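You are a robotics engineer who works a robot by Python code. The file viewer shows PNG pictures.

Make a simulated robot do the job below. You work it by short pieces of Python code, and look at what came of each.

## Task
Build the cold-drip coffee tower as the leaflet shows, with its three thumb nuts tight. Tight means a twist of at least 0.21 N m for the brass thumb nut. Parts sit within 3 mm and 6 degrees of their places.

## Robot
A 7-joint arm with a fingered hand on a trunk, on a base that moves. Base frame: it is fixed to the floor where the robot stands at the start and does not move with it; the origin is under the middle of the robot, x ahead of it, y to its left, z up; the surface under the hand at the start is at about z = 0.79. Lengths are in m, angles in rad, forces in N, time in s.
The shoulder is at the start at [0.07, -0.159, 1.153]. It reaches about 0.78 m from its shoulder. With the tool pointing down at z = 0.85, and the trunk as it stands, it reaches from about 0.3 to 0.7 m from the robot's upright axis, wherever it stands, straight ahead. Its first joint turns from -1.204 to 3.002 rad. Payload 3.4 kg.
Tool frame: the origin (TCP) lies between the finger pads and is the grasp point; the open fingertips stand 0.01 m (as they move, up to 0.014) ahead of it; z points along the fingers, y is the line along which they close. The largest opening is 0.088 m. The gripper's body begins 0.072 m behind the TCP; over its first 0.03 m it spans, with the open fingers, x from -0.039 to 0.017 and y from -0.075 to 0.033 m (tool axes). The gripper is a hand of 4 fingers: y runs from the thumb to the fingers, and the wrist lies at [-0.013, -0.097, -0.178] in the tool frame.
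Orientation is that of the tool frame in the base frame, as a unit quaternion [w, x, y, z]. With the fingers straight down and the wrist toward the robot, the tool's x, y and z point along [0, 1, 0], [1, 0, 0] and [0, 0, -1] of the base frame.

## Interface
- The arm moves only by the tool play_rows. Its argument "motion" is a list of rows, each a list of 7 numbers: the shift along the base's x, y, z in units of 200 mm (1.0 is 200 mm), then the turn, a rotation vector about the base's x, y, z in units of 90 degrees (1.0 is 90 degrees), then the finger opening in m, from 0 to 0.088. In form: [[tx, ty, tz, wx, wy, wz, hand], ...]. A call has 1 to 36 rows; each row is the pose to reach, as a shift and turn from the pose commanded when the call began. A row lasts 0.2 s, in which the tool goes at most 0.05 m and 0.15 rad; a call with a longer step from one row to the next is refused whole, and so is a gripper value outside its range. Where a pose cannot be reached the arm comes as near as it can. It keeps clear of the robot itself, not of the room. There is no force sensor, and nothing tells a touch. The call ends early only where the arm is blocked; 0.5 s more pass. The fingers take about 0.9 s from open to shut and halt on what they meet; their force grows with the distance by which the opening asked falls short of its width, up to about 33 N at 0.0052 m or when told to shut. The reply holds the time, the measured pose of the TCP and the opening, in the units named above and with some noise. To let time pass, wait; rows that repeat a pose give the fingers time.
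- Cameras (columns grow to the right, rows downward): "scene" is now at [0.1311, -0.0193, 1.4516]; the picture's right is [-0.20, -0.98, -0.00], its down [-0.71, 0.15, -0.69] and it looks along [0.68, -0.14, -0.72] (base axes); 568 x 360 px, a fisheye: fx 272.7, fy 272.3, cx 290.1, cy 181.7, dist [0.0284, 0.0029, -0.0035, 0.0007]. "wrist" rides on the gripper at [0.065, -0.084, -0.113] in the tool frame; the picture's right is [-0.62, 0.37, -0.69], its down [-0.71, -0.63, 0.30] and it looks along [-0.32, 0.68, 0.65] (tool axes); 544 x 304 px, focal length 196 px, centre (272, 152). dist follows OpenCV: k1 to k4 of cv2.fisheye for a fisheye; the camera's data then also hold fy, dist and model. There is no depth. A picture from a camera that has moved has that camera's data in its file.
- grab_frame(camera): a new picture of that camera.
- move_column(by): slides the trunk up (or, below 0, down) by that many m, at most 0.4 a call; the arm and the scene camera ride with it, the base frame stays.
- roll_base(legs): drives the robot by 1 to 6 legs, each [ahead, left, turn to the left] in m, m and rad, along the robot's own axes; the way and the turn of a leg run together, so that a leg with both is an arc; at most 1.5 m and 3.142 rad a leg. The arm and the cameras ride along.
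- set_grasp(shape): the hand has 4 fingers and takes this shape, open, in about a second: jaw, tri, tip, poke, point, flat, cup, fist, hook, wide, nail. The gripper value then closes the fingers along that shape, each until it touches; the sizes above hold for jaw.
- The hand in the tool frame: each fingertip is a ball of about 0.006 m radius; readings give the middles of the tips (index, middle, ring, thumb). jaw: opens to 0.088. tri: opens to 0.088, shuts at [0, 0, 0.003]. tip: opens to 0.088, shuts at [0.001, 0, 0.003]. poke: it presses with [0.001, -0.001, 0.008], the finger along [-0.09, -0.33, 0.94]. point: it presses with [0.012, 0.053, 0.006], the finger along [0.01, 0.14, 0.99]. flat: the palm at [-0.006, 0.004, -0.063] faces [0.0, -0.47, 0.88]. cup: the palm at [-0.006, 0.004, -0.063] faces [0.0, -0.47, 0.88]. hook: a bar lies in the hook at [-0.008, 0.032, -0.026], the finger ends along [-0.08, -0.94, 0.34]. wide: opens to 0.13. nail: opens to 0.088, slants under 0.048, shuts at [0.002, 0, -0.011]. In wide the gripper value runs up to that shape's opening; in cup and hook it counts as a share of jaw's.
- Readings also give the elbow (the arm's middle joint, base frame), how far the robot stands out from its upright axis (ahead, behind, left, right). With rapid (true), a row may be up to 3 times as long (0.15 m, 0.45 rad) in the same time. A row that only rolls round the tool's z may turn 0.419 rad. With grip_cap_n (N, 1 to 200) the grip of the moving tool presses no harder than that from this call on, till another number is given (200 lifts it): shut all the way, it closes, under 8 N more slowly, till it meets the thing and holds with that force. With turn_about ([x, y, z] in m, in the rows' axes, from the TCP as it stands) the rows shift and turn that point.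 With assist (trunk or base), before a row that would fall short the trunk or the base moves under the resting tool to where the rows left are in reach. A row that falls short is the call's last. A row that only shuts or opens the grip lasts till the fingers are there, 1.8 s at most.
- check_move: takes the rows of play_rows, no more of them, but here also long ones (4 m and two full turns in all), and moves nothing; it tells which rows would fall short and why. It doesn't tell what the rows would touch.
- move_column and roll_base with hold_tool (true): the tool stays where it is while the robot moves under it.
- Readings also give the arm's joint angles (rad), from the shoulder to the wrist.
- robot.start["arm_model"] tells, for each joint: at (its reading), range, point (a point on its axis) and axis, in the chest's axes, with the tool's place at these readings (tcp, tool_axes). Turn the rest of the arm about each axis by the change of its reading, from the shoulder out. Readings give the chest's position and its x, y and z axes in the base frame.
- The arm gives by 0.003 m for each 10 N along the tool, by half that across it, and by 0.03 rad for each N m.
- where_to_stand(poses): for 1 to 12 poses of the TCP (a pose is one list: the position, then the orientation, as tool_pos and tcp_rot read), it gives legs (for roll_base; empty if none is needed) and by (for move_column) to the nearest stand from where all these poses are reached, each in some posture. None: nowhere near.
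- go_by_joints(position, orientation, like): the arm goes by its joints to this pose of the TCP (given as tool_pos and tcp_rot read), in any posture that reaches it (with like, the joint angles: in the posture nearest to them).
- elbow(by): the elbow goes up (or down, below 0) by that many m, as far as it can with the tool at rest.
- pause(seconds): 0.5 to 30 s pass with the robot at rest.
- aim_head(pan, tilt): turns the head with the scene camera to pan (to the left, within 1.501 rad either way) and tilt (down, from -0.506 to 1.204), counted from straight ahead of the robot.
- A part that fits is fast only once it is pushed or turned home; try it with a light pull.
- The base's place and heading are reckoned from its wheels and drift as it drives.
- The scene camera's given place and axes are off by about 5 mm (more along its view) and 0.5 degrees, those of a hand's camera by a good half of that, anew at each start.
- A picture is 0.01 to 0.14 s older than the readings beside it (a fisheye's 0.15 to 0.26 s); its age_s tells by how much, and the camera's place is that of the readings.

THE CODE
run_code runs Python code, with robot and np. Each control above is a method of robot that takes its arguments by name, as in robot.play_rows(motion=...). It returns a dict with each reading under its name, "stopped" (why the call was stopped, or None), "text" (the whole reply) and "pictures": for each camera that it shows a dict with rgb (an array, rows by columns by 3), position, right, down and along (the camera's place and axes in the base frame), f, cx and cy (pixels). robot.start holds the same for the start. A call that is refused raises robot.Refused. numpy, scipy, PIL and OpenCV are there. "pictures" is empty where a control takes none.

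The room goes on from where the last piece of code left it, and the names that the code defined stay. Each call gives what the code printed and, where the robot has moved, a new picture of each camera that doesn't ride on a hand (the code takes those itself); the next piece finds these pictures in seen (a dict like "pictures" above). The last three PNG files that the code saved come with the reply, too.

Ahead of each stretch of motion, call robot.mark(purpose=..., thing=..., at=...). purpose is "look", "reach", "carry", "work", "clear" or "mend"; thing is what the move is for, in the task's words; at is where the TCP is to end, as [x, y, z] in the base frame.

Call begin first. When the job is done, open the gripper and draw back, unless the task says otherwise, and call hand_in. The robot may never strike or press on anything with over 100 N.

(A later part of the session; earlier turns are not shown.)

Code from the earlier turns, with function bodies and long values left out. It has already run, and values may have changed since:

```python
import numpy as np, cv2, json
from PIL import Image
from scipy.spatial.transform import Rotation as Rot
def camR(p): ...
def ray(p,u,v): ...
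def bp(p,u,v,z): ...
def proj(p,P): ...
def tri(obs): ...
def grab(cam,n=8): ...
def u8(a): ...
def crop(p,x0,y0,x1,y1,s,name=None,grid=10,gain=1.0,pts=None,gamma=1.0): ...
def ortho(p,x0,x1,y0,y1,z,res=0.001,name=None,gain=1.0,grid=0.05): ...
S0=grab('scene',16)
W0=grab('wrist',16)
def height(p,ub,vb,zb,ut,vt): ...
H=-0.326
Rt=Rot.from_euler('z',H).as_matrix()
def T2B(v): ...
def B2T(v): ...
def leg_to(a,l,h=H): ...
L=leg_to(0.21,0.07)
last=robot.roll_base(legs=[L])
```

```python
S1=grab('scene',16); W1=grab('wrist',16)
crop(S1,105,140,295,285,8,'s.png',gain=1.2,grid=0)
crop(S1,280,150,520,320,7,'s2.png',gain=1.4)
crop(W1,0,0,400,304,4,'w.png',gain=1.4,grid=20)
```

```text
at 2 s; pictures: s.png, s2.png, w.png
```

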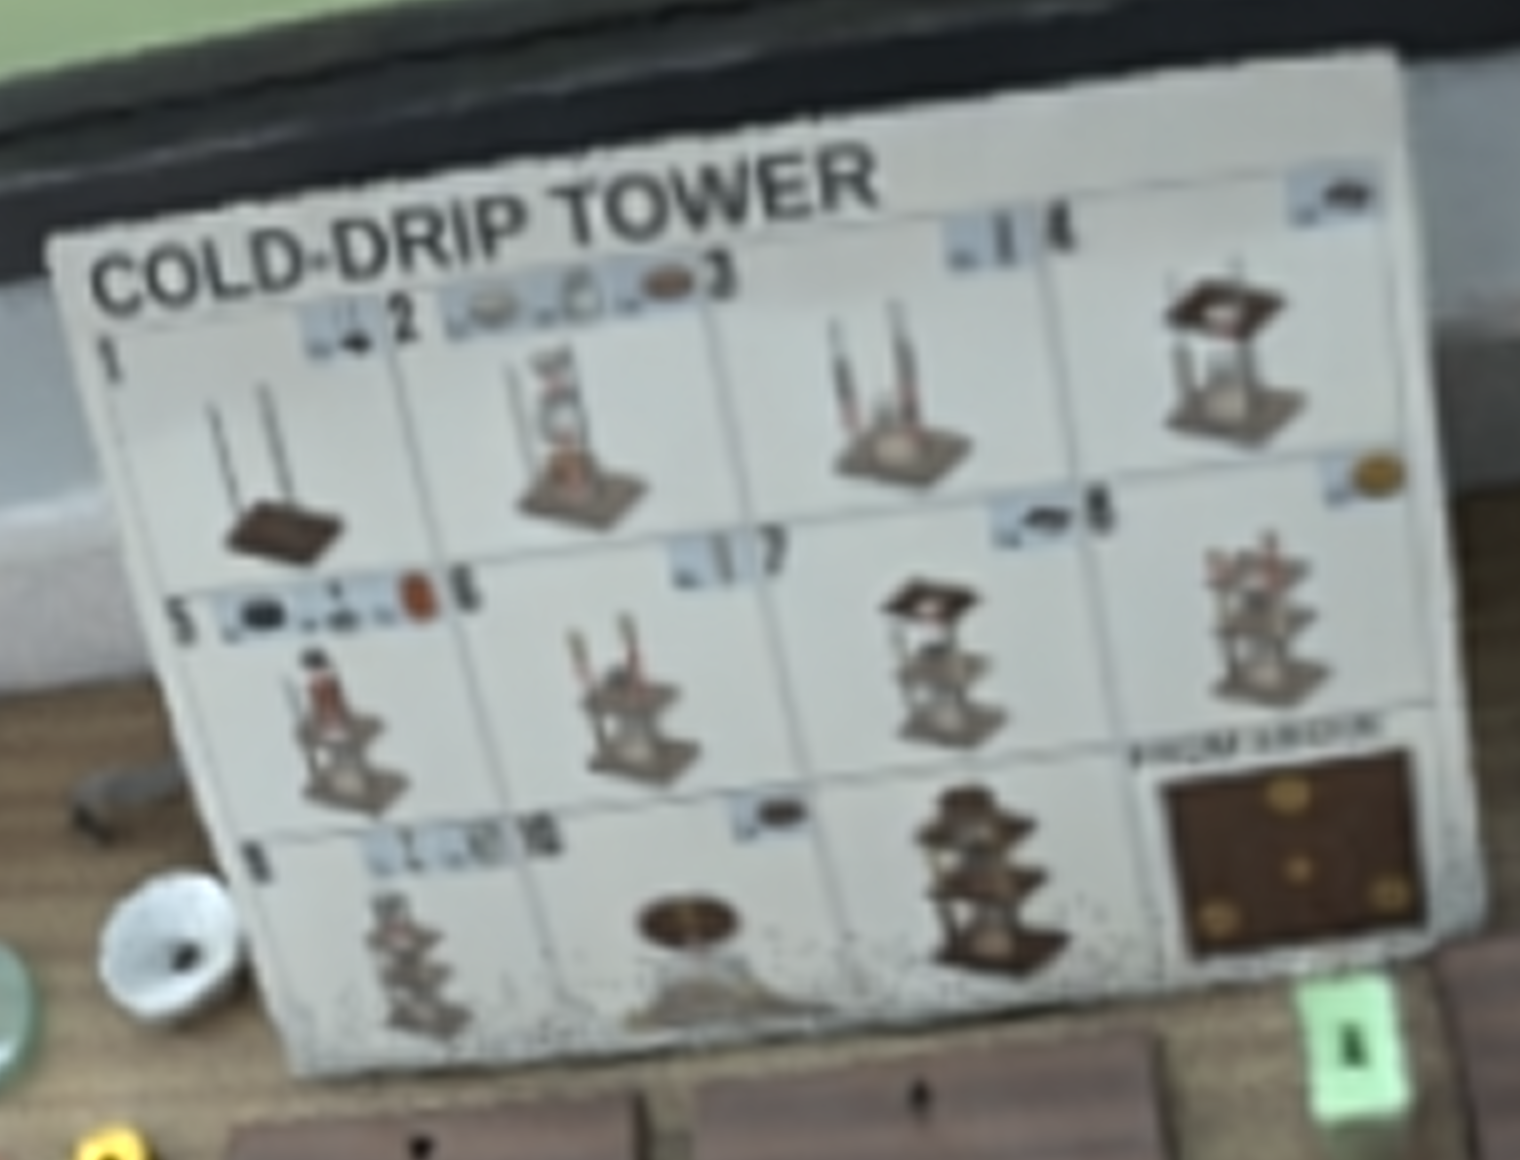

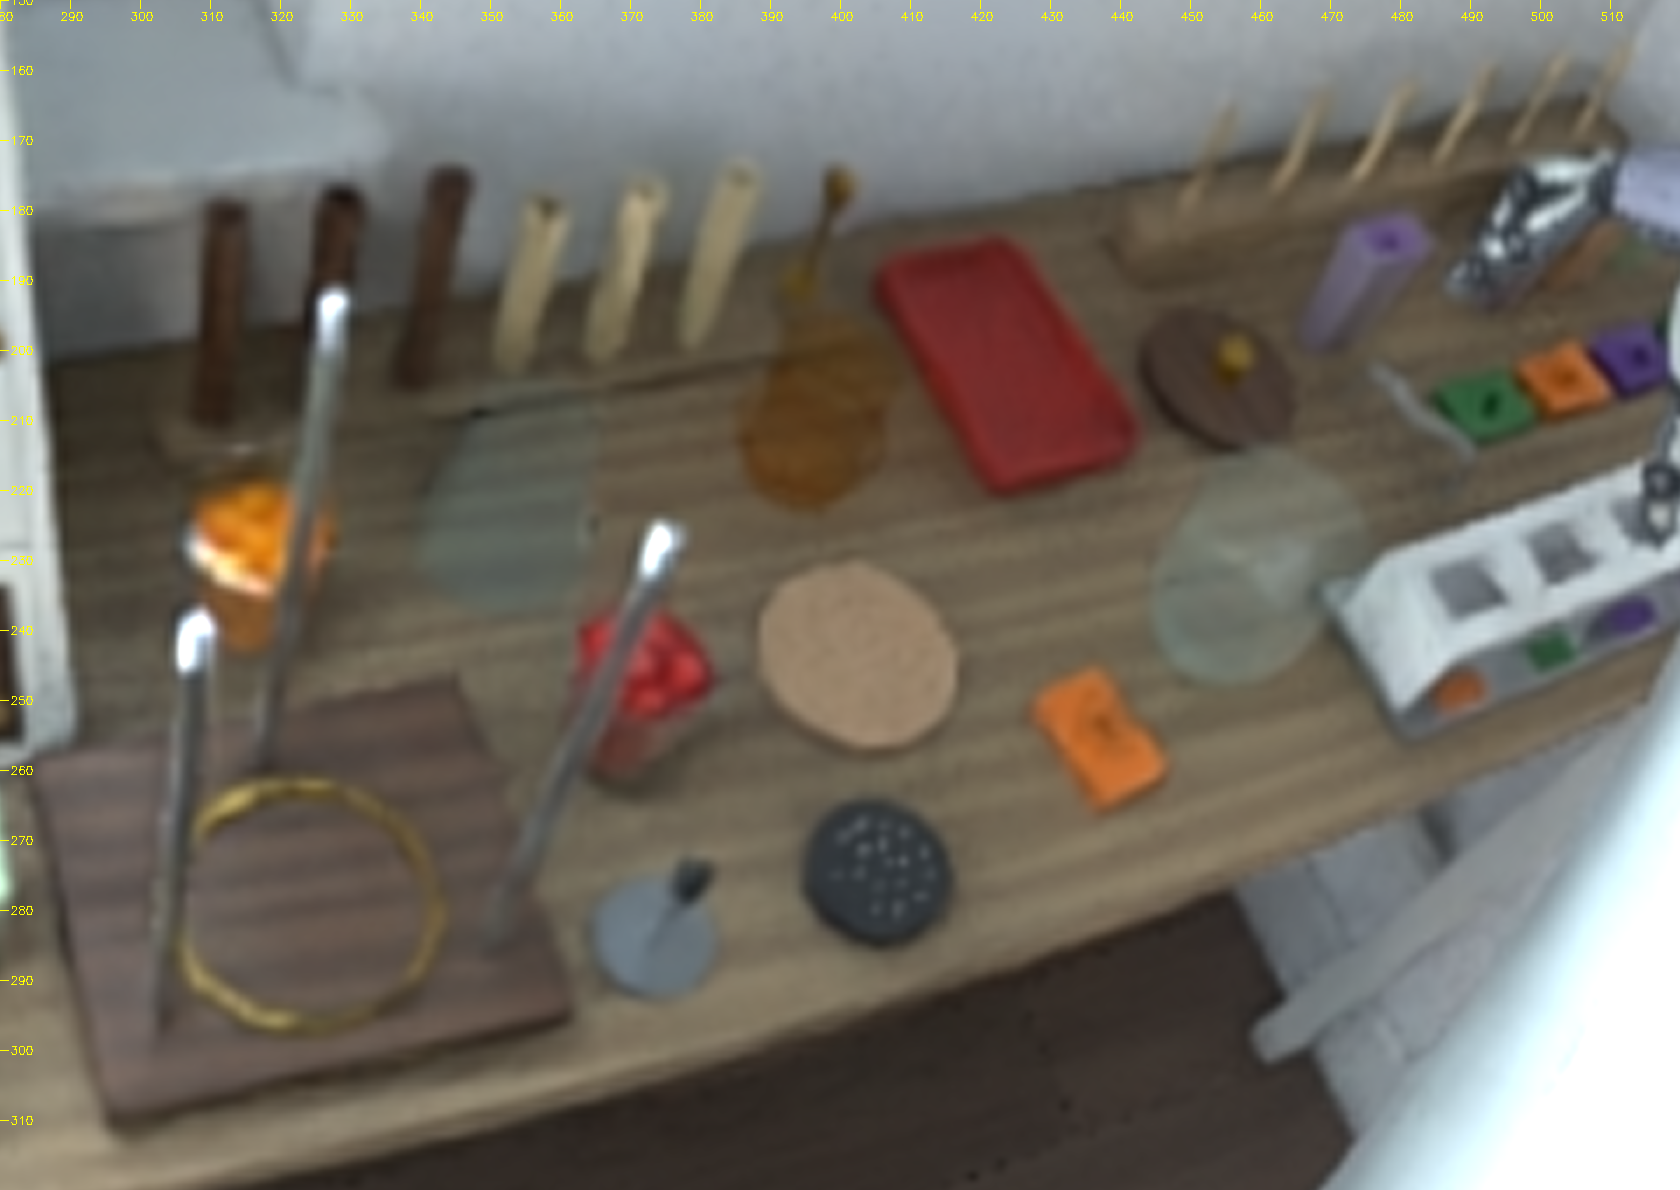

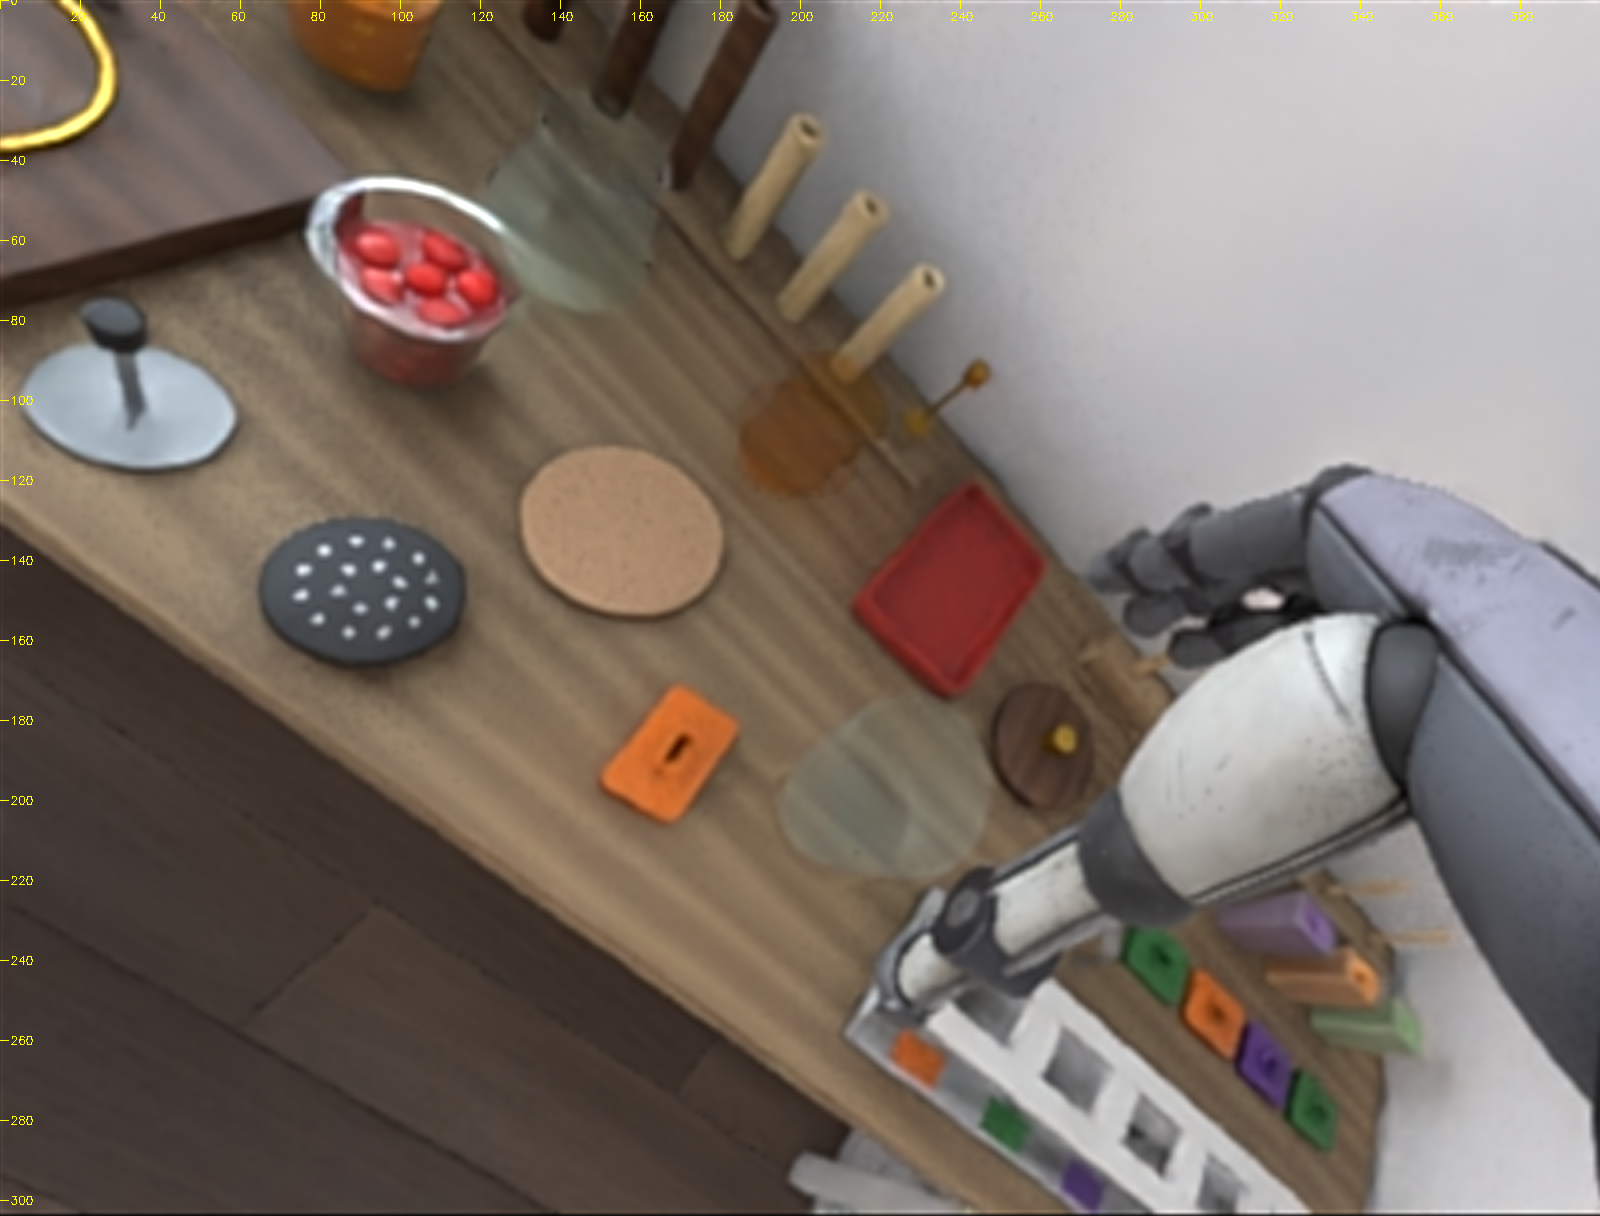

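```python
rs=[robot.grab_frame(camera='wrist') for _ in range(10)]
print(rs[0].keys()); print(rs[0]['text'])
print(np.std([r['pictures']['wrist']['position'] for r in rs],0),np.std([r['pictures']['wrist']['along'] for r in rs],0))
if 'tool_pos' in rs[0]: print(np.std([r['tool_pos'] for r in rs],0),np.std([r['tcp_rot'] for r in rs],0))
def orthoT(p,a0,a1,l0,l1,z,res=0.001,name=None,gain=1.0,grid=0.05):
    xs=np.arange(a1,a0,-res); ys=np.arange(l1,l0,-res)
    X,Y=np.meshgrid(xs,ys,indexing='ij'); P=T2B(np.stack([X,Y,np.full_like(X,z)],-1))
    uv=proj(p,P).astype(np.float32)
    o=u8(cv2.remap(p['rgb'].astype(np.float32),uv[...,0],uv[...,1],cv2.INTER_CUBIC)*gain).copy()
    if grid:
        for x in np.arange(np.ceil(a0/grid)*grid,a1,grid):
            r=int(round((a1-x)/res)); cv2.line(o,(0,r),(10,r),(255,255,0),1); cv2.putText(o,'%.2f'%x,(12,r+4),0,0.4,(255,255,0),1)
            for y in np.arange(np.ceil(l0/grid)*grid,l1,grid):
                cv2.circle(o,(int(round((l1-y)/res)),r),1,(0,255,255),-1)
        for y in np.arange(np.ceil(l0/grid)*grid,l1,grid):
            c=int(round((l1-y)/res)); cv2.line(o,(c,0),(c,10),(255,255,0),1); cv2.putText(o,'%.2f'%y,(c-15,22),0,0.4,(255,255,0),1)
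    if name: Image.fromarray(o).save(name)
    return o
orthoT(S1,0.48,0.95,-0.75,0.05,0.795,0.0005,'o.png',1.4)
orthoT(S1,0.48,0.95,-0.05,0.75,0.81,0.0005,'o2.png',1.3)
orthoT(W1,0.48,0.95,-0.75,0.05,0.795,0.0005,'o3.png',1.4)
```

```text
dict_keys(['stopped', 'text', 'taken', 'pictures'])
taken
[5.55111512e-17 0.00000000e+00 0.00000000e+00] [1.11022302e-16 1.11022302e-16 1.11022302e-16]
at 2 s; pictures: o.png, o2.png, o3.png
```

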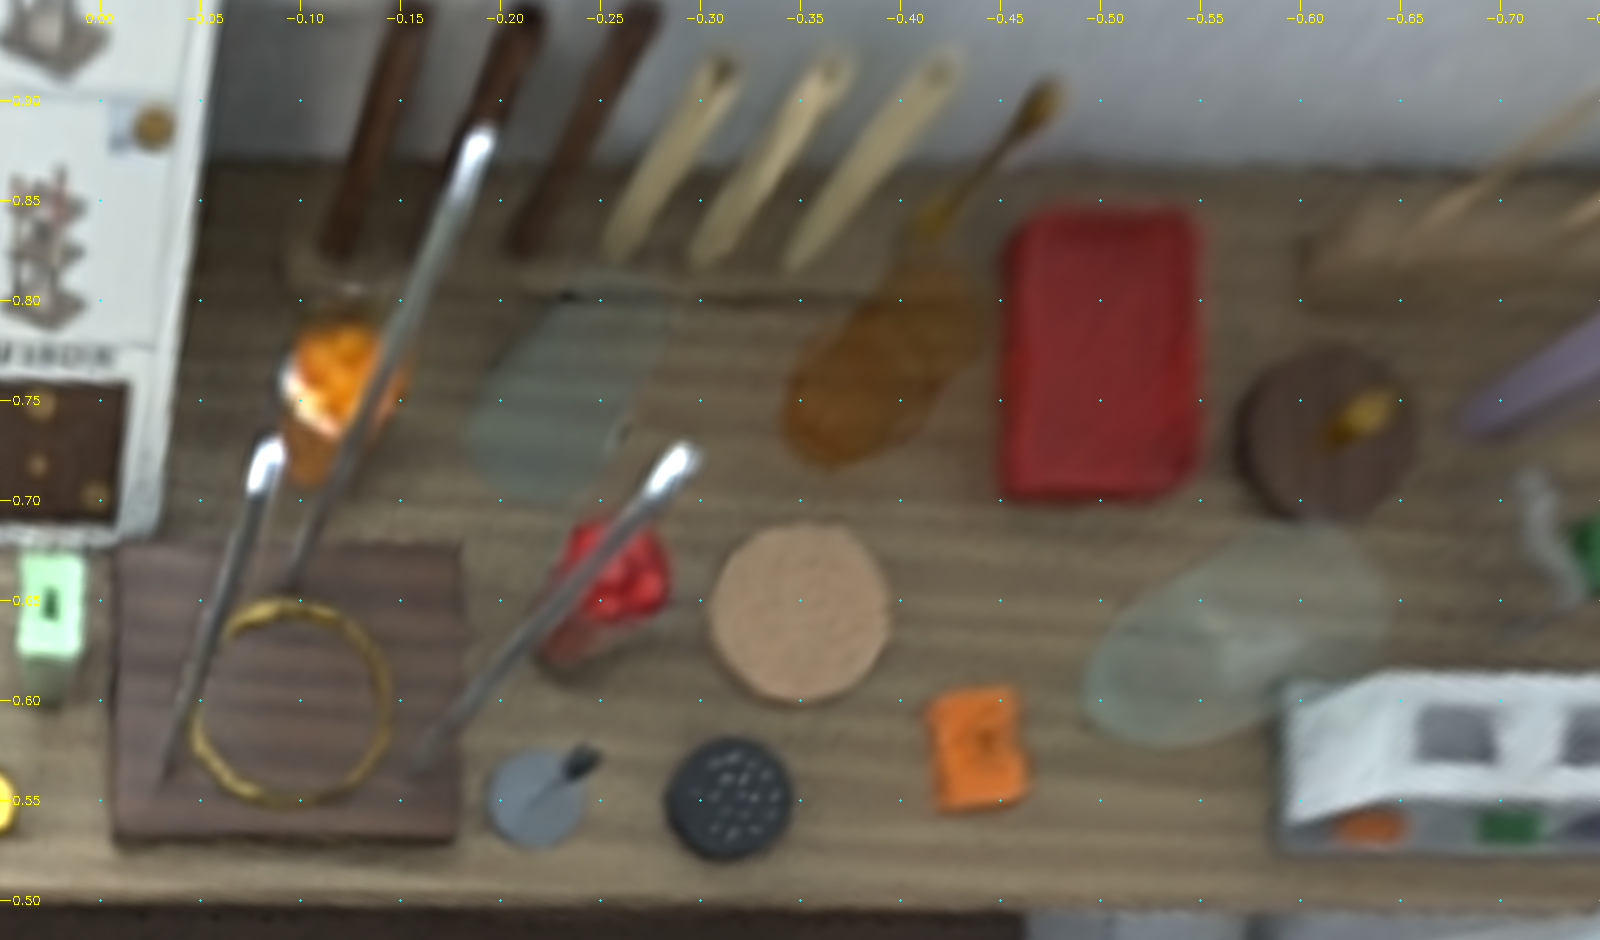

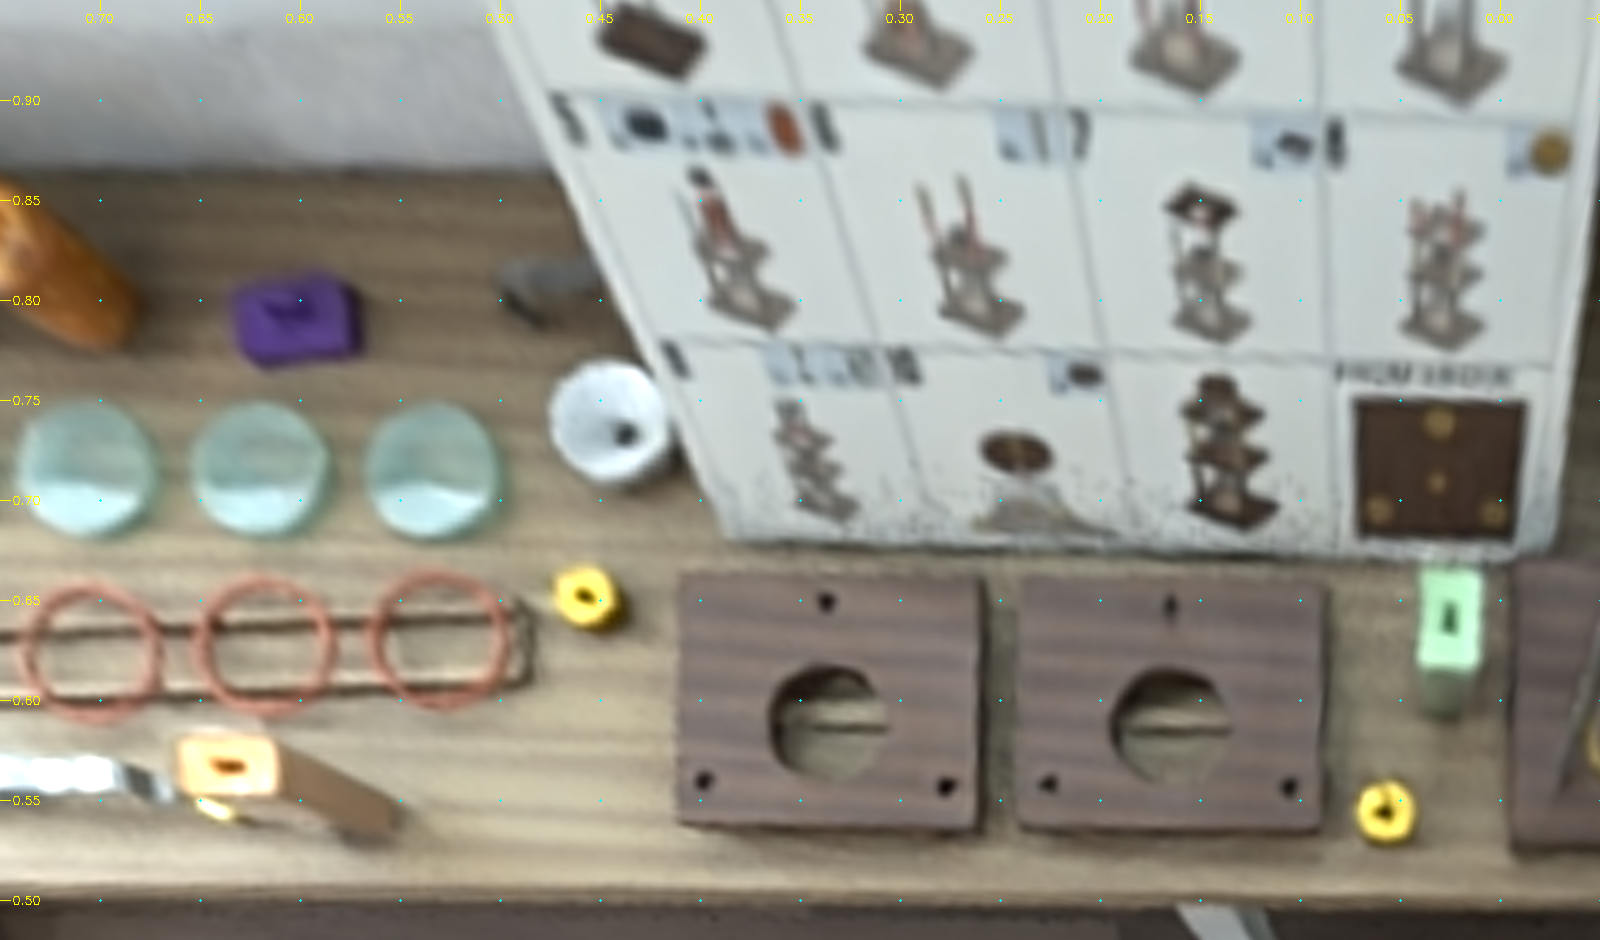

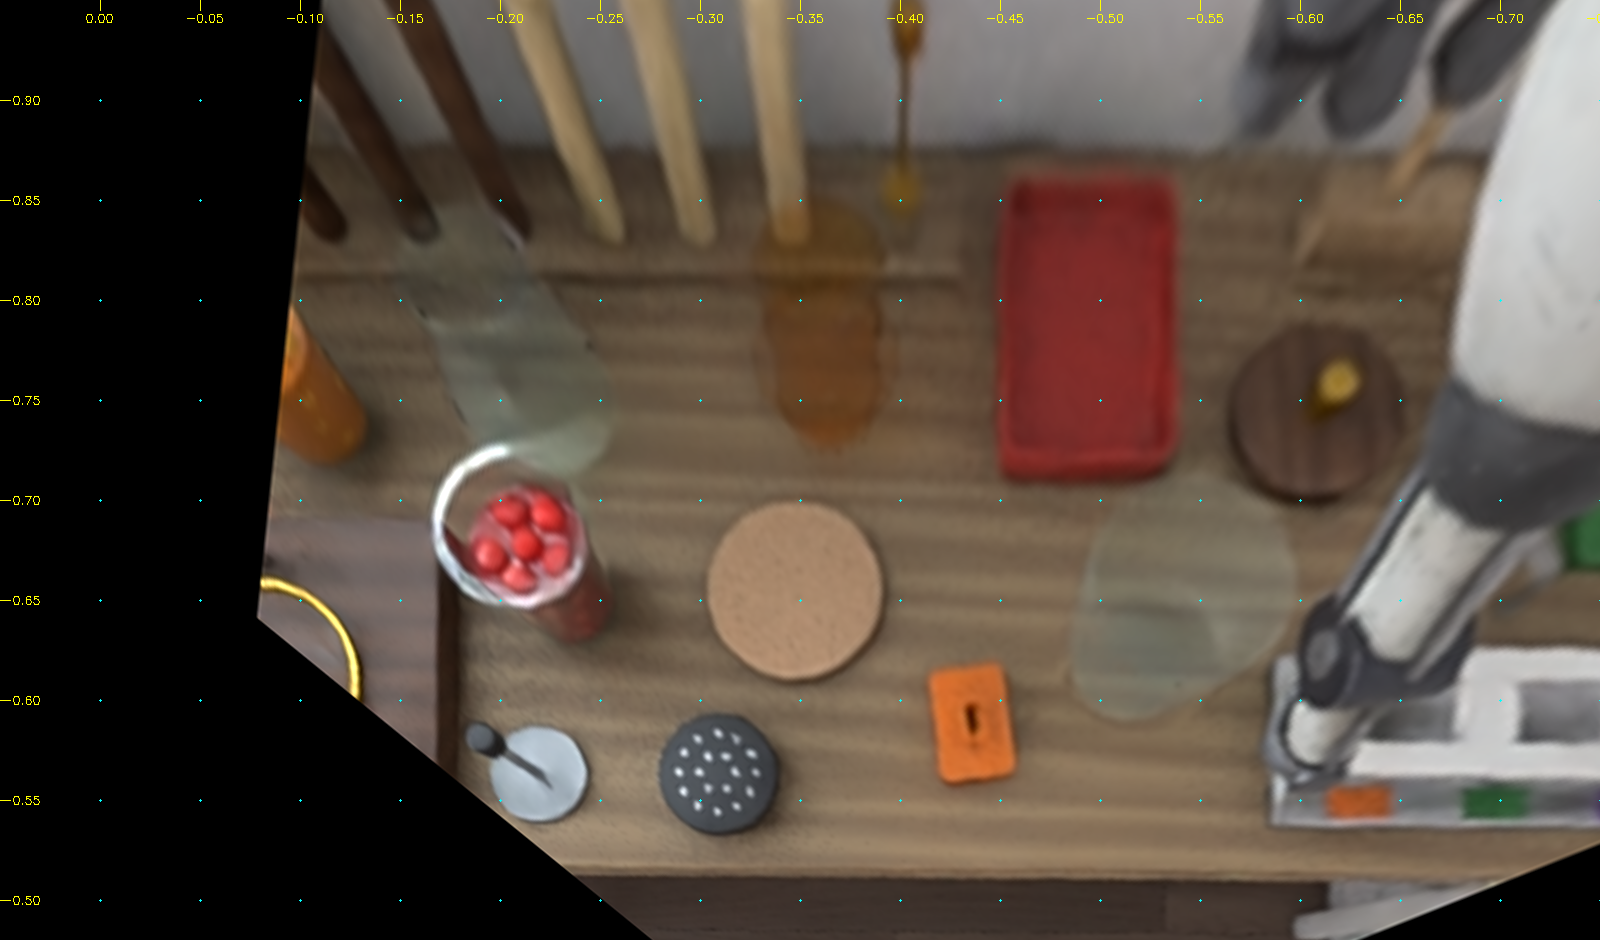

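```python
def q2R(q): return Rot.from_quat([q[1],q[2],q[3],q[0]]).as_matrix()
def R2q(R):
    x,y,z,w=Rot.from_matrix(R).as_quat(); return [float(w),float(x),float(y),float(z)]
def pose(r): return np.array(r['tool_pos'],float),q2R(r['tcp_rot'])
for W,r in((W0,robot.start),(W1,last)):
    t,R=pose(r)
    print((np.array(W['position'])-t)@R,'\n',(R.T@camR(W)).T.round(4))
t,R=pose(last)
tips=np.array(last['fingertips'])
def sphere_pts(p,c,r,n=24):
    d=c-np.array(p['position']); d/=np.linalg.norm(d); e1=np.cross(d,[0.1,0.2,1]); e1/=np.linalg.norm(e1); e2=np.cross(d,e1)
    an=np.linspace(0,2*np.pi,n,endpoint=False)
    return proj(p,c+r*(np.outer(np.cos(an),e1)+np.outer(np.sin(an),e2)))
pts=np.concatenate([sphere_pts(W1,t+R@q,0.006) for q in tips])
crop(W1,200,110,360,280,7,'w.png',gain=1.5,pts=pts)
pts=np.concatenate([sphere_pts(S1,t+R@q,0.006,8) for q in tips])
crop(S1,470,140,568,250,10,'s.png',gain=1.2,pts=pts)
t0,R0=pose(robot.start)
pts=np.concatenate([sphere_pts(S0,t0+R0@q,0.006,8) for q in tips])
crop(S0,470,140,568,250,10,'s2.png',gain=1.2,pts=pts)
```

```text
[ 0.0655177  -0.0835     -0.11221511] 
 [[-0.618   0.3693 -0.6941]
 [-0.7156 -0.63    0.3019]
 [-0.3258  0.6832  0.6536]]
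[ 0.06477782 -0.08411178 -0.11138408] 
 [[-0.6204  0.3662 -0.6936]
 [-0.7145 -0.6286  0.3072]
 [-0.3235  0.6861  0.6516]]
at 2 s; pictures: w.png, s.png, s2.png
```

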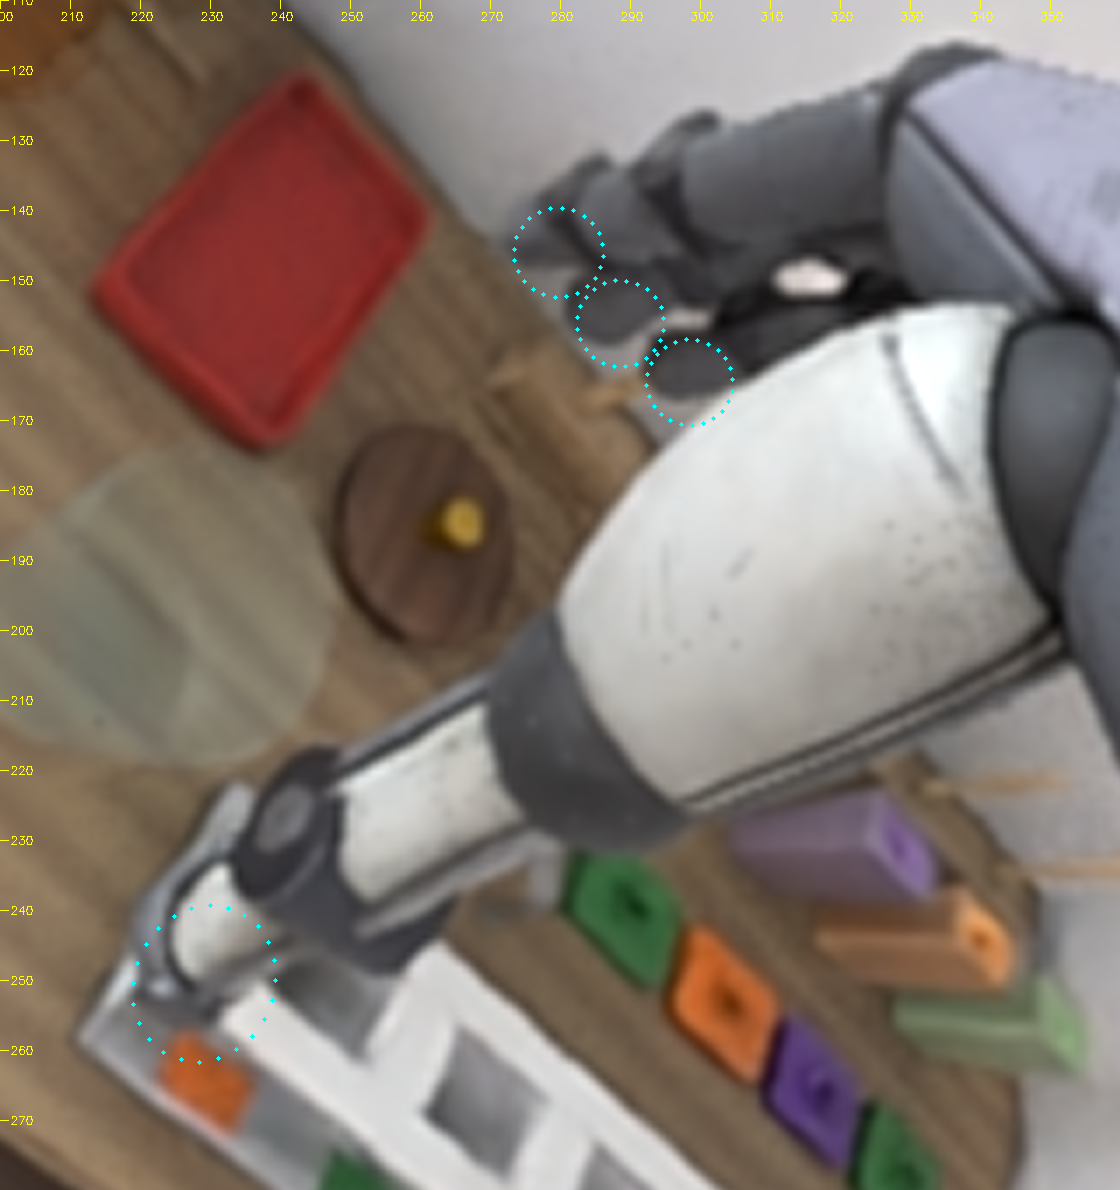

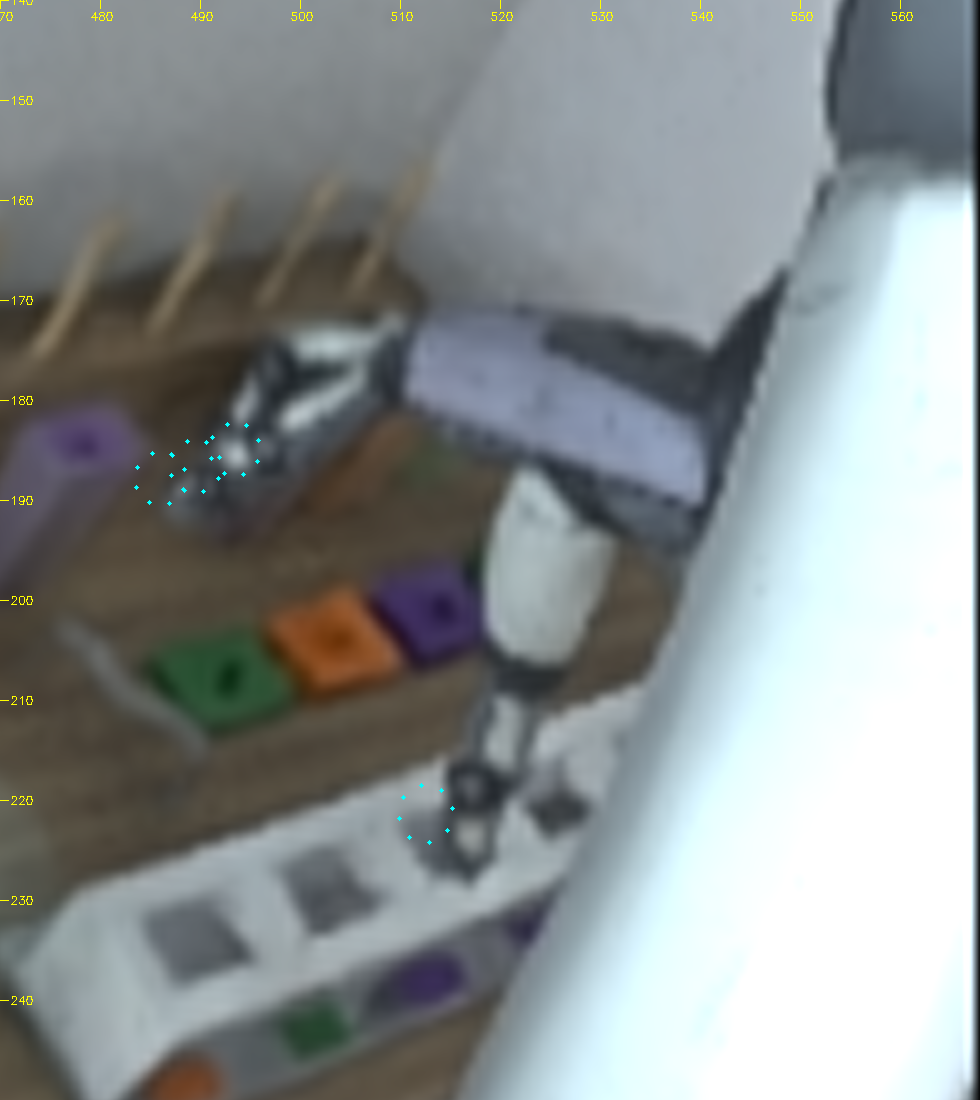

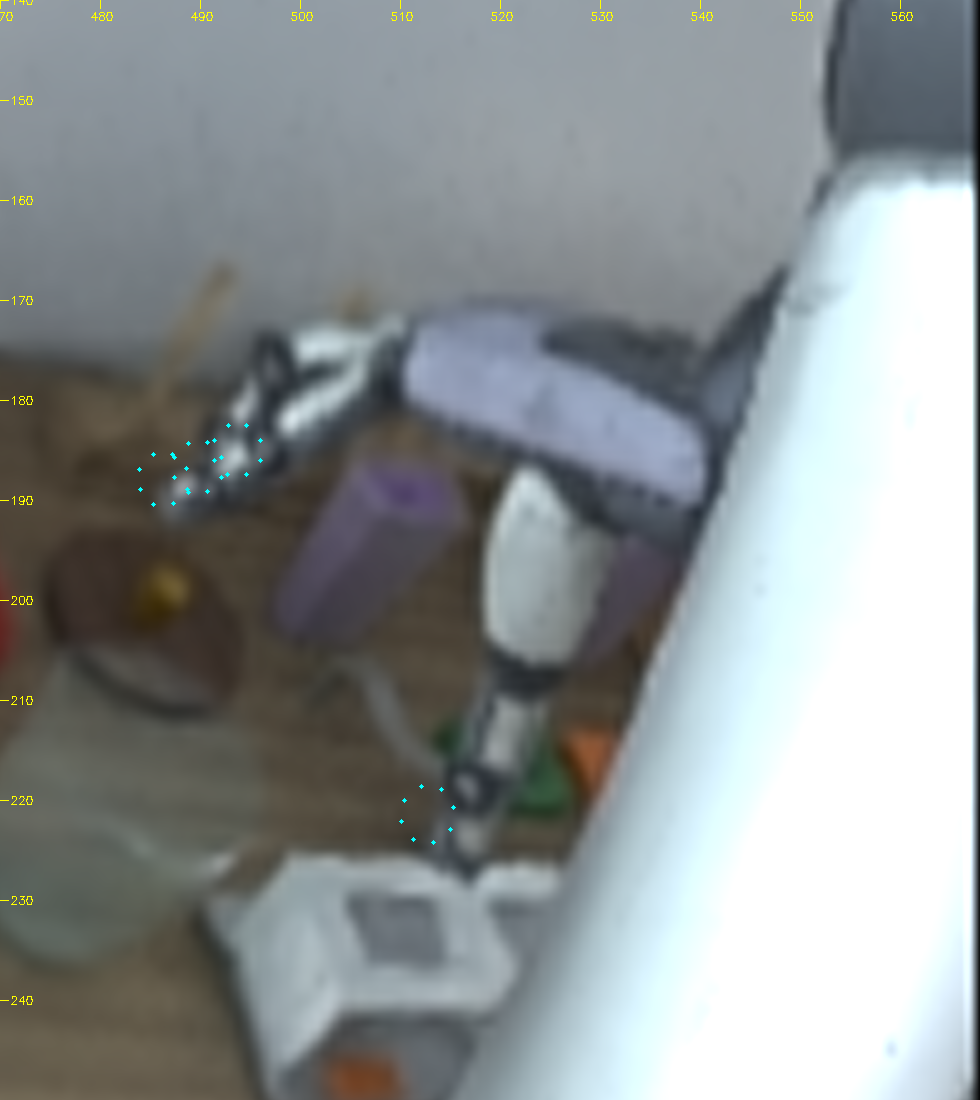

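```python
def T4(t,R):
    T=np.eye(4); T[:3,:3]=R; T[:3,3]=t; return T
def camT(p): 
    U,_,V=np.linalg.svd(camR(p)); return T4(p['position'],U@V)
A=np.linalg.inv(camT(S0))@camT(W0); B=np.linalg.inv(camT(S1))@camT(W1)
print('rel change',(A-B)[:3,3],Rot.from_matrix(A[:3,:3].T@B[:3,:3]).as_rotvec())
AM=robot.start['arm_model']
def fk(q):
    T=np.eye(4); P=[]; AX=[]
    for i in range(7):
        pt=np.array(AM['point'][i]); ax=np.array(AM['axis'][i]); ax=ax/np.linalg.norm(ax)
        P.append(T[:3,:3]@pt+T[:3,3]); AX.append(T[:3,:3]@ax)
        R=Rot.from_rotvec(ax*(q[i]-AM['at'][i])).as_matrix(); T=T@T4(pt-R@pt,R)
    U,_,V=np.linalg.svd(np.array(AM['tool_axes']).T)
    return T@T4(AM['tcp'],U@V),np.array(P),np.array(AX)
def chestT(r): 
    U,_,V=np.linalg.svd(np.array(r['chest axes']).T); return T4(r['chest position'],U@V)
T,P,AX=fk(last['joint angles']); print((chestT(last)@T).round(4),last['tool_pos'])
# tool orientation in the table frame: yaw th (deg), then pitch about tool y (ph) and tool x (ro)
RD=np.array([[0,1,0],[1,0,0],[0,0,-1.]])
def ori(th=0,py=0,px=0):
    return Rot.from_euler('z',th,degrees=True).as_matrix()@RD@Rot.from_euler('y',py,degrees=True).as_matrix()@Rot.from_euler('x',px,degrees=True).as_matrix()
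def poseT(r):
    t,R=pose(r); return B2T(t),Rt.T@R
def rows_for(cur,wps):
    t0,R0=cur; rows=[]
    for t,R,g in wps:
        rows.append(list(map(float,np.r_[T2B(np.array(t)-t0)/0.2,Rt@Rot.from_matrix(R@R0.T).as_rotvec()/(np.pi/2),g])))
    return rows
cur=poseT(last); print(cur)
r=robot.check_move(motion=rows_for(cur,[([0.65,-0.347,0.9],ori(-18),0.088),([0.65,-0.347,0.8],ori(-18),0.088),([0.63,-0.3,1.1],ori(-18),0.088),([0.6,-0.094,1.1],ori(-18),0.088),([0.6,-0.094,0.815],ori(-18),0.088)]))
print(r)
```

```text
rel change [ 0.00135431 -0.00017801  0.00056634] [-0.00032307  0.00024357  0.00231101]
[[ 3.2090e-01  9.4710e-01 -6.0000e-04  3.6360e-01]
 [ 9.4710e-01 -3.2090e-01  1.7000e-03 -6.0040e-01]
 [ 1.4000e-03 -1.1000e-03 -1.0000e+00  1.0761e+00]
 [ 0.0000e+00  0.0000e+00  0.0000e+00  1.0000e+00]] [0.3625, -0.6023, 1.0756]
(array([ 0.53629782, -0.45448453,  1.0756    ]), array([[ 2.20612431e-03,  9.99987817e-01, -4.41577522e-03],
       [ 9.99997320e-01, -2.20300143e-03,  7.11948701e-04],
       [ 7.02212068e-04, -4.41733403e-03, -9.99989997e-01]]))
{'stopped': None, 'text': "would fall short: row 4, 5 (row 4: the arm would meet the robot's body; short by 0.157 m and 0.0 rad; another posture of the arm reaches the last pose; with assist the robot looks for a place from which the rows are in reach)\nfingertips at the last pose, as now bent (base frame): [[0.58, -0.305, 0.814], [0.573, -0.317, 0.813], [0.564, -0.328, 0.816], [0.498, -0.25, 0.814]]", 'would fall short': "row 4, 5 (row 4: the arm would meet the robot's body; short by 0.157 m and 0.0 rad; another posture of the arm reaches the last pose; with assist the robot looks for a place from which the rows are in reach)", 'fingertips at the last pose, as now bent (base frame)': [[0.58, -0.305, 0.814], [0.573, -0.317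, 0.813], [0.564, -0.328, 0.816], [0.498, -0.25, 0.814]], 'pictures': {}}
at 2 s; pictures: scene
```

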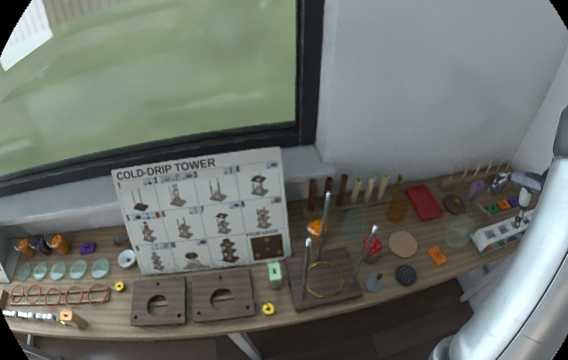

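```python
LIM=np.array(AM['range'])
PT=np.array(AM['point']); AXS=np.array(AM['axis']); AXS/=np.linalg.norm(AXS,axis=1)[:,None]; Q0=np.array(AM['at'])
_U,_,_V=np.linalg.svd(np.array(AM['tool_axes']).T); TCP0=T4(AM['tcp'],_U@_V)
def rodr(ax,an):
    K=np.array([[0,-ax[2],ax[1]],[ax[2],0,-ax[0]],[-ax[1],ax[0],0]]); return np.eye(3)+np.sin(an)*K+(1-np.cos(an))*K@K
def fk(q):
    R=np.eye(3); t=np.zeros(3); P=np.zeros((7,3)); AX=np.zeros((7,3))
    for i in range(7):
        P[i]=R@PT[i]+t; AX[i]=R@AXS[i]
        Ri=rodr(AXS[i],q[i]-Q0[i]); t=t+R@(PT[i]-Ri@PT[i]); R=R@Ri
    return T4(t,R)@TCP0,P,AX
def swivel(P):
    n=P[5]-P[1]; n/=np.linalg.norm(n); up=np.array([0,0,1.])-n[2]*n; up/=np.linalg.norm(up); rt=np.cross(n,up)
    e=P[3]-P[1]; return np.arctan2(e@rt,e@up)   # 0 elbow up, +90 deg elbow to the right
def ik(Tc,q,sw=None,it=60):
    q=np.array(q,float)
    for _ in range(it):
        T,P,AX=fk(q)
        e=np.r_[Tc[:3,3]-T[:3,3],0.2*cv2.Rodrigues(Tc[:3,:3]@T[:3,:3].T)[0].ravel()]
        J=np.vstack([np.cross(AX,T[:3,3]-P).T,0.2*AX.T])
        if sw is not None:
            s0=swivel(P); g=np.zeros(7)
            for i in range(4):
                P2=P.copy(); P2[i+1:]+=1e-5*np.cross(AX[i],P[i+1:]-P[i]); g[i]=((swivel(P2)-s0+np.pi)%(2*np.pi)-np.pi)/1e-5
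            J=np.vstack([J,0.1*g]); e=np.r_[e,0.1*((sw-s0+np.pi)%(2*np.pi)-np.pi)]
        if np.linalg.norm(e)<1e-5: break
        dq=J.T@np.linalg.solve(J@J.T+1e-5*np.eye(len(e)),e); m=abs(dq).max()
        q+=dq*min(1,0.3/m); q[3]=max(q[3],0.2)
    return q,np.linalg.norm(e)
def chestTT(r,da=0,dl=0,dz=0,dh=0):
    C=T4([0,0,0],Rt.T)@chestT(r); C[:3,3]+=[da,dl,dz]; C[:3,:3]=Rot.from_euler('z',dh).as_matrix()@C[:3,:3]; return C
def margin(q): return float(np.min(np.minimum(q-LIM[:,0],LIM[:,1]-q)))
def canon(q):
    out=[]
    for fs in(0,1):
        for fw in(0,1):
            z=q.copy()
            if fw: z[4]+=np.pi; z[5]*=-1; z[6]+=np.pi
            if fs: z[0]+=np.pi; z[1]=-z[1]+2*J2Z; z[2]+=np.pi
            z=(z+np.pi)%(2*np.pi)-np.pi; out.append(z)
    return out
# angle of joint 2 at which axes 1 and 3 line up
J2Z=min(np.arange(-3.14,3.14,0.002),key=lambda a:-abs(fk(np.r_[Q0[0],a,Q0[2:]])[2][2]@AXS[0])+0.001*abs(a-1.5)); print('J2Z',J2Z)
def postures(t,R,C,sws=range(0,181,20),q=None):
    Tc=np.linalg.inv(C)@T4(t,R); q=np.array(last['joint angles']) if q is None else q
    for s in sws:
        q,e=ik(Tc,q,np.radians(s)); T,P,_=fk(q); Pw=P@C[:3,:3].T+C[:3,3]
        z=canon(q)
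        print(s,'e %.3f'%e,z[0].round(2),'m',[round(margin(y),2) for y in z],'elbow',Pw[3].round(3))
C=chestTT(last); print(C[:3,3],'swivel now',np.degrees(swivel(fk(last['joint angles'])[1])))
for t in([0.65,-0.347,0.8],[0.6,-0.094,1.1],[0.6,-0.094,0.815]):
    print(t); postures(t,ori(-18),C)
```

```text
J2Z 1.5699999999994811
[0.20989942 0.06293641 1.1529    ] swivel now -19.357783294131956
[0.65, -0.347, 0.8]
0 e 0.000 [ 2.16  0.62 -0.37  1.79 -0.59  0.43  0.23] m [0.72, 0.09, -0.21, -0.21] elbow [ 0.479 -0.265  1.254]
20 e 0.000 [ 2.27  0.88 -0.24  1.79 -0.17  0.32 -0.46] m [0.69, -0.11, -0.34, -0.34] elbow [ 0.429 -0.315  1.243]
40 e 0.000 [ 2.36  1.16 -0.1   1.79  0.38  0.35 -1.28] m [0.6, 0.11, -0.48, -0.48] elbow [ 0.377 -0.351  1.211]
60 e 0.000 [ 2.35  1.44  0.13  1.79  0.68  0.49 -1.85] m [0.62, 0.4, -0.45, -0.45] elbow [ 0.329 -0.371  1.162]
80 e 0.000 [ 2.79  1.72 -0.1   1.79  0.76  0.67 -2.22] m [0.18, 0.18, -0.47, -0.47] elbow [ 0.291 -0.37   1.101]
100 e 0.000 [ 2.79  2.    0.11  1.79  0.74  0.86 -2.5 ] m [0.18, 0.18, -0.47, -0.47] elbow [ 0.267 -0.35   1.037]
120 e 0.000 [ 2.88  2.27  0.24  1.79  0.66  1.03 -2.75] m [0.09, 0.09, -0.33, -0.33] elbow [ 0.261 -0.312  0.977]
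140 e 0.000 [ 2.99  2.54  0.38  1.79  0.55  1.18 -3.  ] m [-0.03, -0.03, -0.2, -0.2] elbow [ 0.273 -0.262  0.928]
160 e 0.000 [3.13 2.79 0.53 1.79 0.41 1.3  3.04] m [-0.22, -0.22, -0.05, -0.05] elbow [ 0.301 -0.205  0.896]
180 e 0.000 [-2.99  3.01  0.7   1.79  0.24  1.39  2.78] m [-1.84, -1.84, 0.12, -0.04] elbow [ 0.343 -0.148  0.885]
[0.6, -0.094, 1.1]
0 e 0.000 [-2.95  0.02  0.08  2.41  2.47  0.38 -2.19] m [-1.8, -1.8, -0.56, -0.56] elbow [ 0.256 -0.096  1.433]
20 e 0.000 [-3.    0.34  0.2   2.41  1.98  0.64 -1.79] m [-1.85, -1.85, -0.38, -0.38] elbow [ 0.27  -0.183  1.42 ]
40 e 0.000 [-3.1   0.66  0.36  2.41  1.75  0.95 -1.66] m [-1.95, -1.95, -0.22, -0.22] elbow [ 0.298 -0.258  1.38 ]
60 e 0.000 [ 2.95  0.96  0.64  2.41  1.59  1.27 -1.63] m [0.02, 0.02, 0.06, 0.06] elbow [ 0.336 -0.313  1.321]
80 e 0.000 [ 2.4   1.16  1.23  2.41  1.46  1.59 -1.64] m [0.1, 0.1, 0.1, 0.1] elbow [ 0.378 -0.34   1.247]
100 e 0.000 [ 1.59  1.13  2.09  2.41  1.31  1.9  -1.7 ] m [0.1, 0.1, -0.4, -0.4] elbow [ 0.422 -0.336  1.169]
120 e 0.000 [ 1.14  0.89  2.59  2.41  1.1   2.2  -1.83] m [-0.19, -0.19, -0.85, -0.85] elbow [ 0.46  -0.302  1.096]
140 e 0.000 [ 0.95  0.59  2.83  2.41  0.78  2.46 -2.09] m [-0.45, -0.45, -1.04, -1.04] elbow [ 0.488 -0.242  1.036]
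160 e 0.000 [ 0.86  0.27  2.97  2.41  0.23  2.62 -2.59] m [-0.61, -0.61, -1.13, -1.13] elbow [ 0.503 -0.164  0.998]
180 e 0.000 [ 0.82 -0.06  3.09  2.41 -0.45  2.58  3.07] m [-0.58, -0.58, -2.68, -2.68] elbow [ 0.504 -0.076  0.984]
[0.6, -0.094, 0.815]
0 e 0.000 [ 2.17 -0.06  0.05  2.34  0.33  0.81  0.09] m [0.17, -0.05, -2.68, -2.68] elbow [ 0.527 -0.075  1.286]
20 e 0.000 [ 2.13  0.26  0.17  2.34  0.42  0.93 -0.29] m [0.17, 0.15, -0.4, -0.4] elbow [ 0.525 -0.161  1.273]
40 e 0.000 [ 2.04  0.58  0.33  2.34  0.46  1.06 -0.63] m [0.17, 0.17, -0.24, -0.24] elbow [ 0.506 -0.239  1.237]
60 e 0.000 [ 1.85  0.87  0.59  2.34  0.44  1.2  -0.95] m [0.17, 0.16, -0.14, -0.14] elbow [ 0.471 -0.298  1.183]
80 e 0.000 [ 1.41  1.1   1.08  2.34  0.38  1.33 -1.25] m [0.17, 0.1, -0.58, -0.58] elbow [ 0.426 -0.331  1.116]
100 e 0.000 [ 0.67  1.13  1.88  2.34  0.29  1.44 -1.55] m [0.17, 0.01, -1.32, -1.32] elbow [ 0.375 -0.335  1.044]
120 e 0.000 [ 0.13  0.94  2.46  2.34  0.17  1.51 -1.86] m [0.1, -0.11, -1.85, -1.85] elbow [ 0.326 -0.309  0.978]
140 e 0.000 [-0.1   0.65  2.76  2.34  0.03  1.54 -2.17] m [-0.19, -0.25, -0.07, -0.25] elbow [ 0.282 -0.256  0.923]
160 e 0.000 [-0.21  0.34  2.93  2.34 -0.11  1.53 -2.49] m [-0.37, -0.37, -0.23, -0.23] elbow [ 0.251 -0.182  0.888]
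180 e 0.000 [-0.26  0.02  3.07  2.34 -0.23  1.47 -2.8 ] m [-0.5, -0.5, -0.56, -0.56] elbow [ 0.236 -0.097  0.875]
at 2 s; pictures: none, as the robot has not moved
```

```python
R1=dict(last)
robot.mark(purpose='reach',thing='cork mat',at=last['tool_pos'])
last=robot.roll_base(legs=[leg_to(0.10,0.07)],hold_tool=True); print(last['text'])
R2=dict(last)
S2=grab('scene',16); W2=grab('wrist',16)
cur=poseT(last); print(cur); C=chestTT(last); print(C[:3,3],'swivel now',np.degrees(swivel(fk(last['joint angles'])[1])))
def chk(wps,cur_=None):
    r=robot.check_move(motion=rows_for(cur if cur_ is None else cur_,wps)); return r['text'].split('\n')[0]
print(chk([([0.65,-0.347,0.9],ori(-18),0.088),([0.65,-0.347,0.8],ori(-18),0.088),([0.6,-0.33,0.9],ori(-10),0.088),([0.49,-0.2,0.9],ori(-10),0.088),([0.5,-0.094,0.88],ori(-10),0.088),([0.6,-0.094,0.815],ori(-18),0.088)]))
print(chk([([0.65,-0.347,0.9],ori(-18),0.088),([0.65,-0.347,0.8],ori(-18),0.088),([0.63,-0.3,1.1],ori(-18),0.088),([0.6,-0.094,1.1],ori(-18),0.088),([0.6,-0.094,0.815],ori(-18),0.088)]))
crop(S2,280,110,520,280,7,'s2.png',gain=1.4)
```

```text
time: 5.3
tool_pos: [0.3623, -0.6015, 1.0756]
tcp_rot: [-0.002, 0.81, 0.586, 0.002]
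opening: 0.0873
shape: jaw
fingertips: [[0.0046, 0.0486, 0.002], [-0.0097, 0.0498, 0.0027], [-0.0225, 0.0498, -0.0001], [0.0004, -0.0498, 0.0014]]
joint angles: [2.48, 0.337, -1.063, 1.403, -1.965, 1.059, 1.566]
elbow: [0.2531, -0.3026, 1.3475]
trunk travel left (down, up): [-0.776, 0.064]
robot x, y, heading: [0.1192, 0.0323, -0.33]
stands out: [0.502, 0.242, 0.254, 0.575]
chest position: [0.1176, 0.0324, 1.1545]
chest axes: [[0.9465, -0.3228, -0.0004], [0.3228, 0.9465, 0.0018], [-0.0002, -0.0018, 1.0]]
head pan, tilt: [-0.206, 0.808]
(array([ 0.53585215, -0.45379071,  1.0756    ]), array([[-7.79281638e-03,  9.99969194e-01, -9.39968748e-04],
       [ 9.99954029e-01,  7.79794303e-03,  5.57961310e-03],
       [ 5.58677104e-03, -8.96444637e-04, -9.99983992e-01]]))
[0.10102982 0.06835566 1.1545    ] swivel now -24.847615484274016
every row is in reach
would fall short: row 4 (row 4: the arm would meet the robot's body; short by 0.042 m and 0.0 rad; another posture of the arm reaches the last pose; with assist the robot looks for a place from which the rows are in reach)
at 5 s; pictures: scene, s2.png
```

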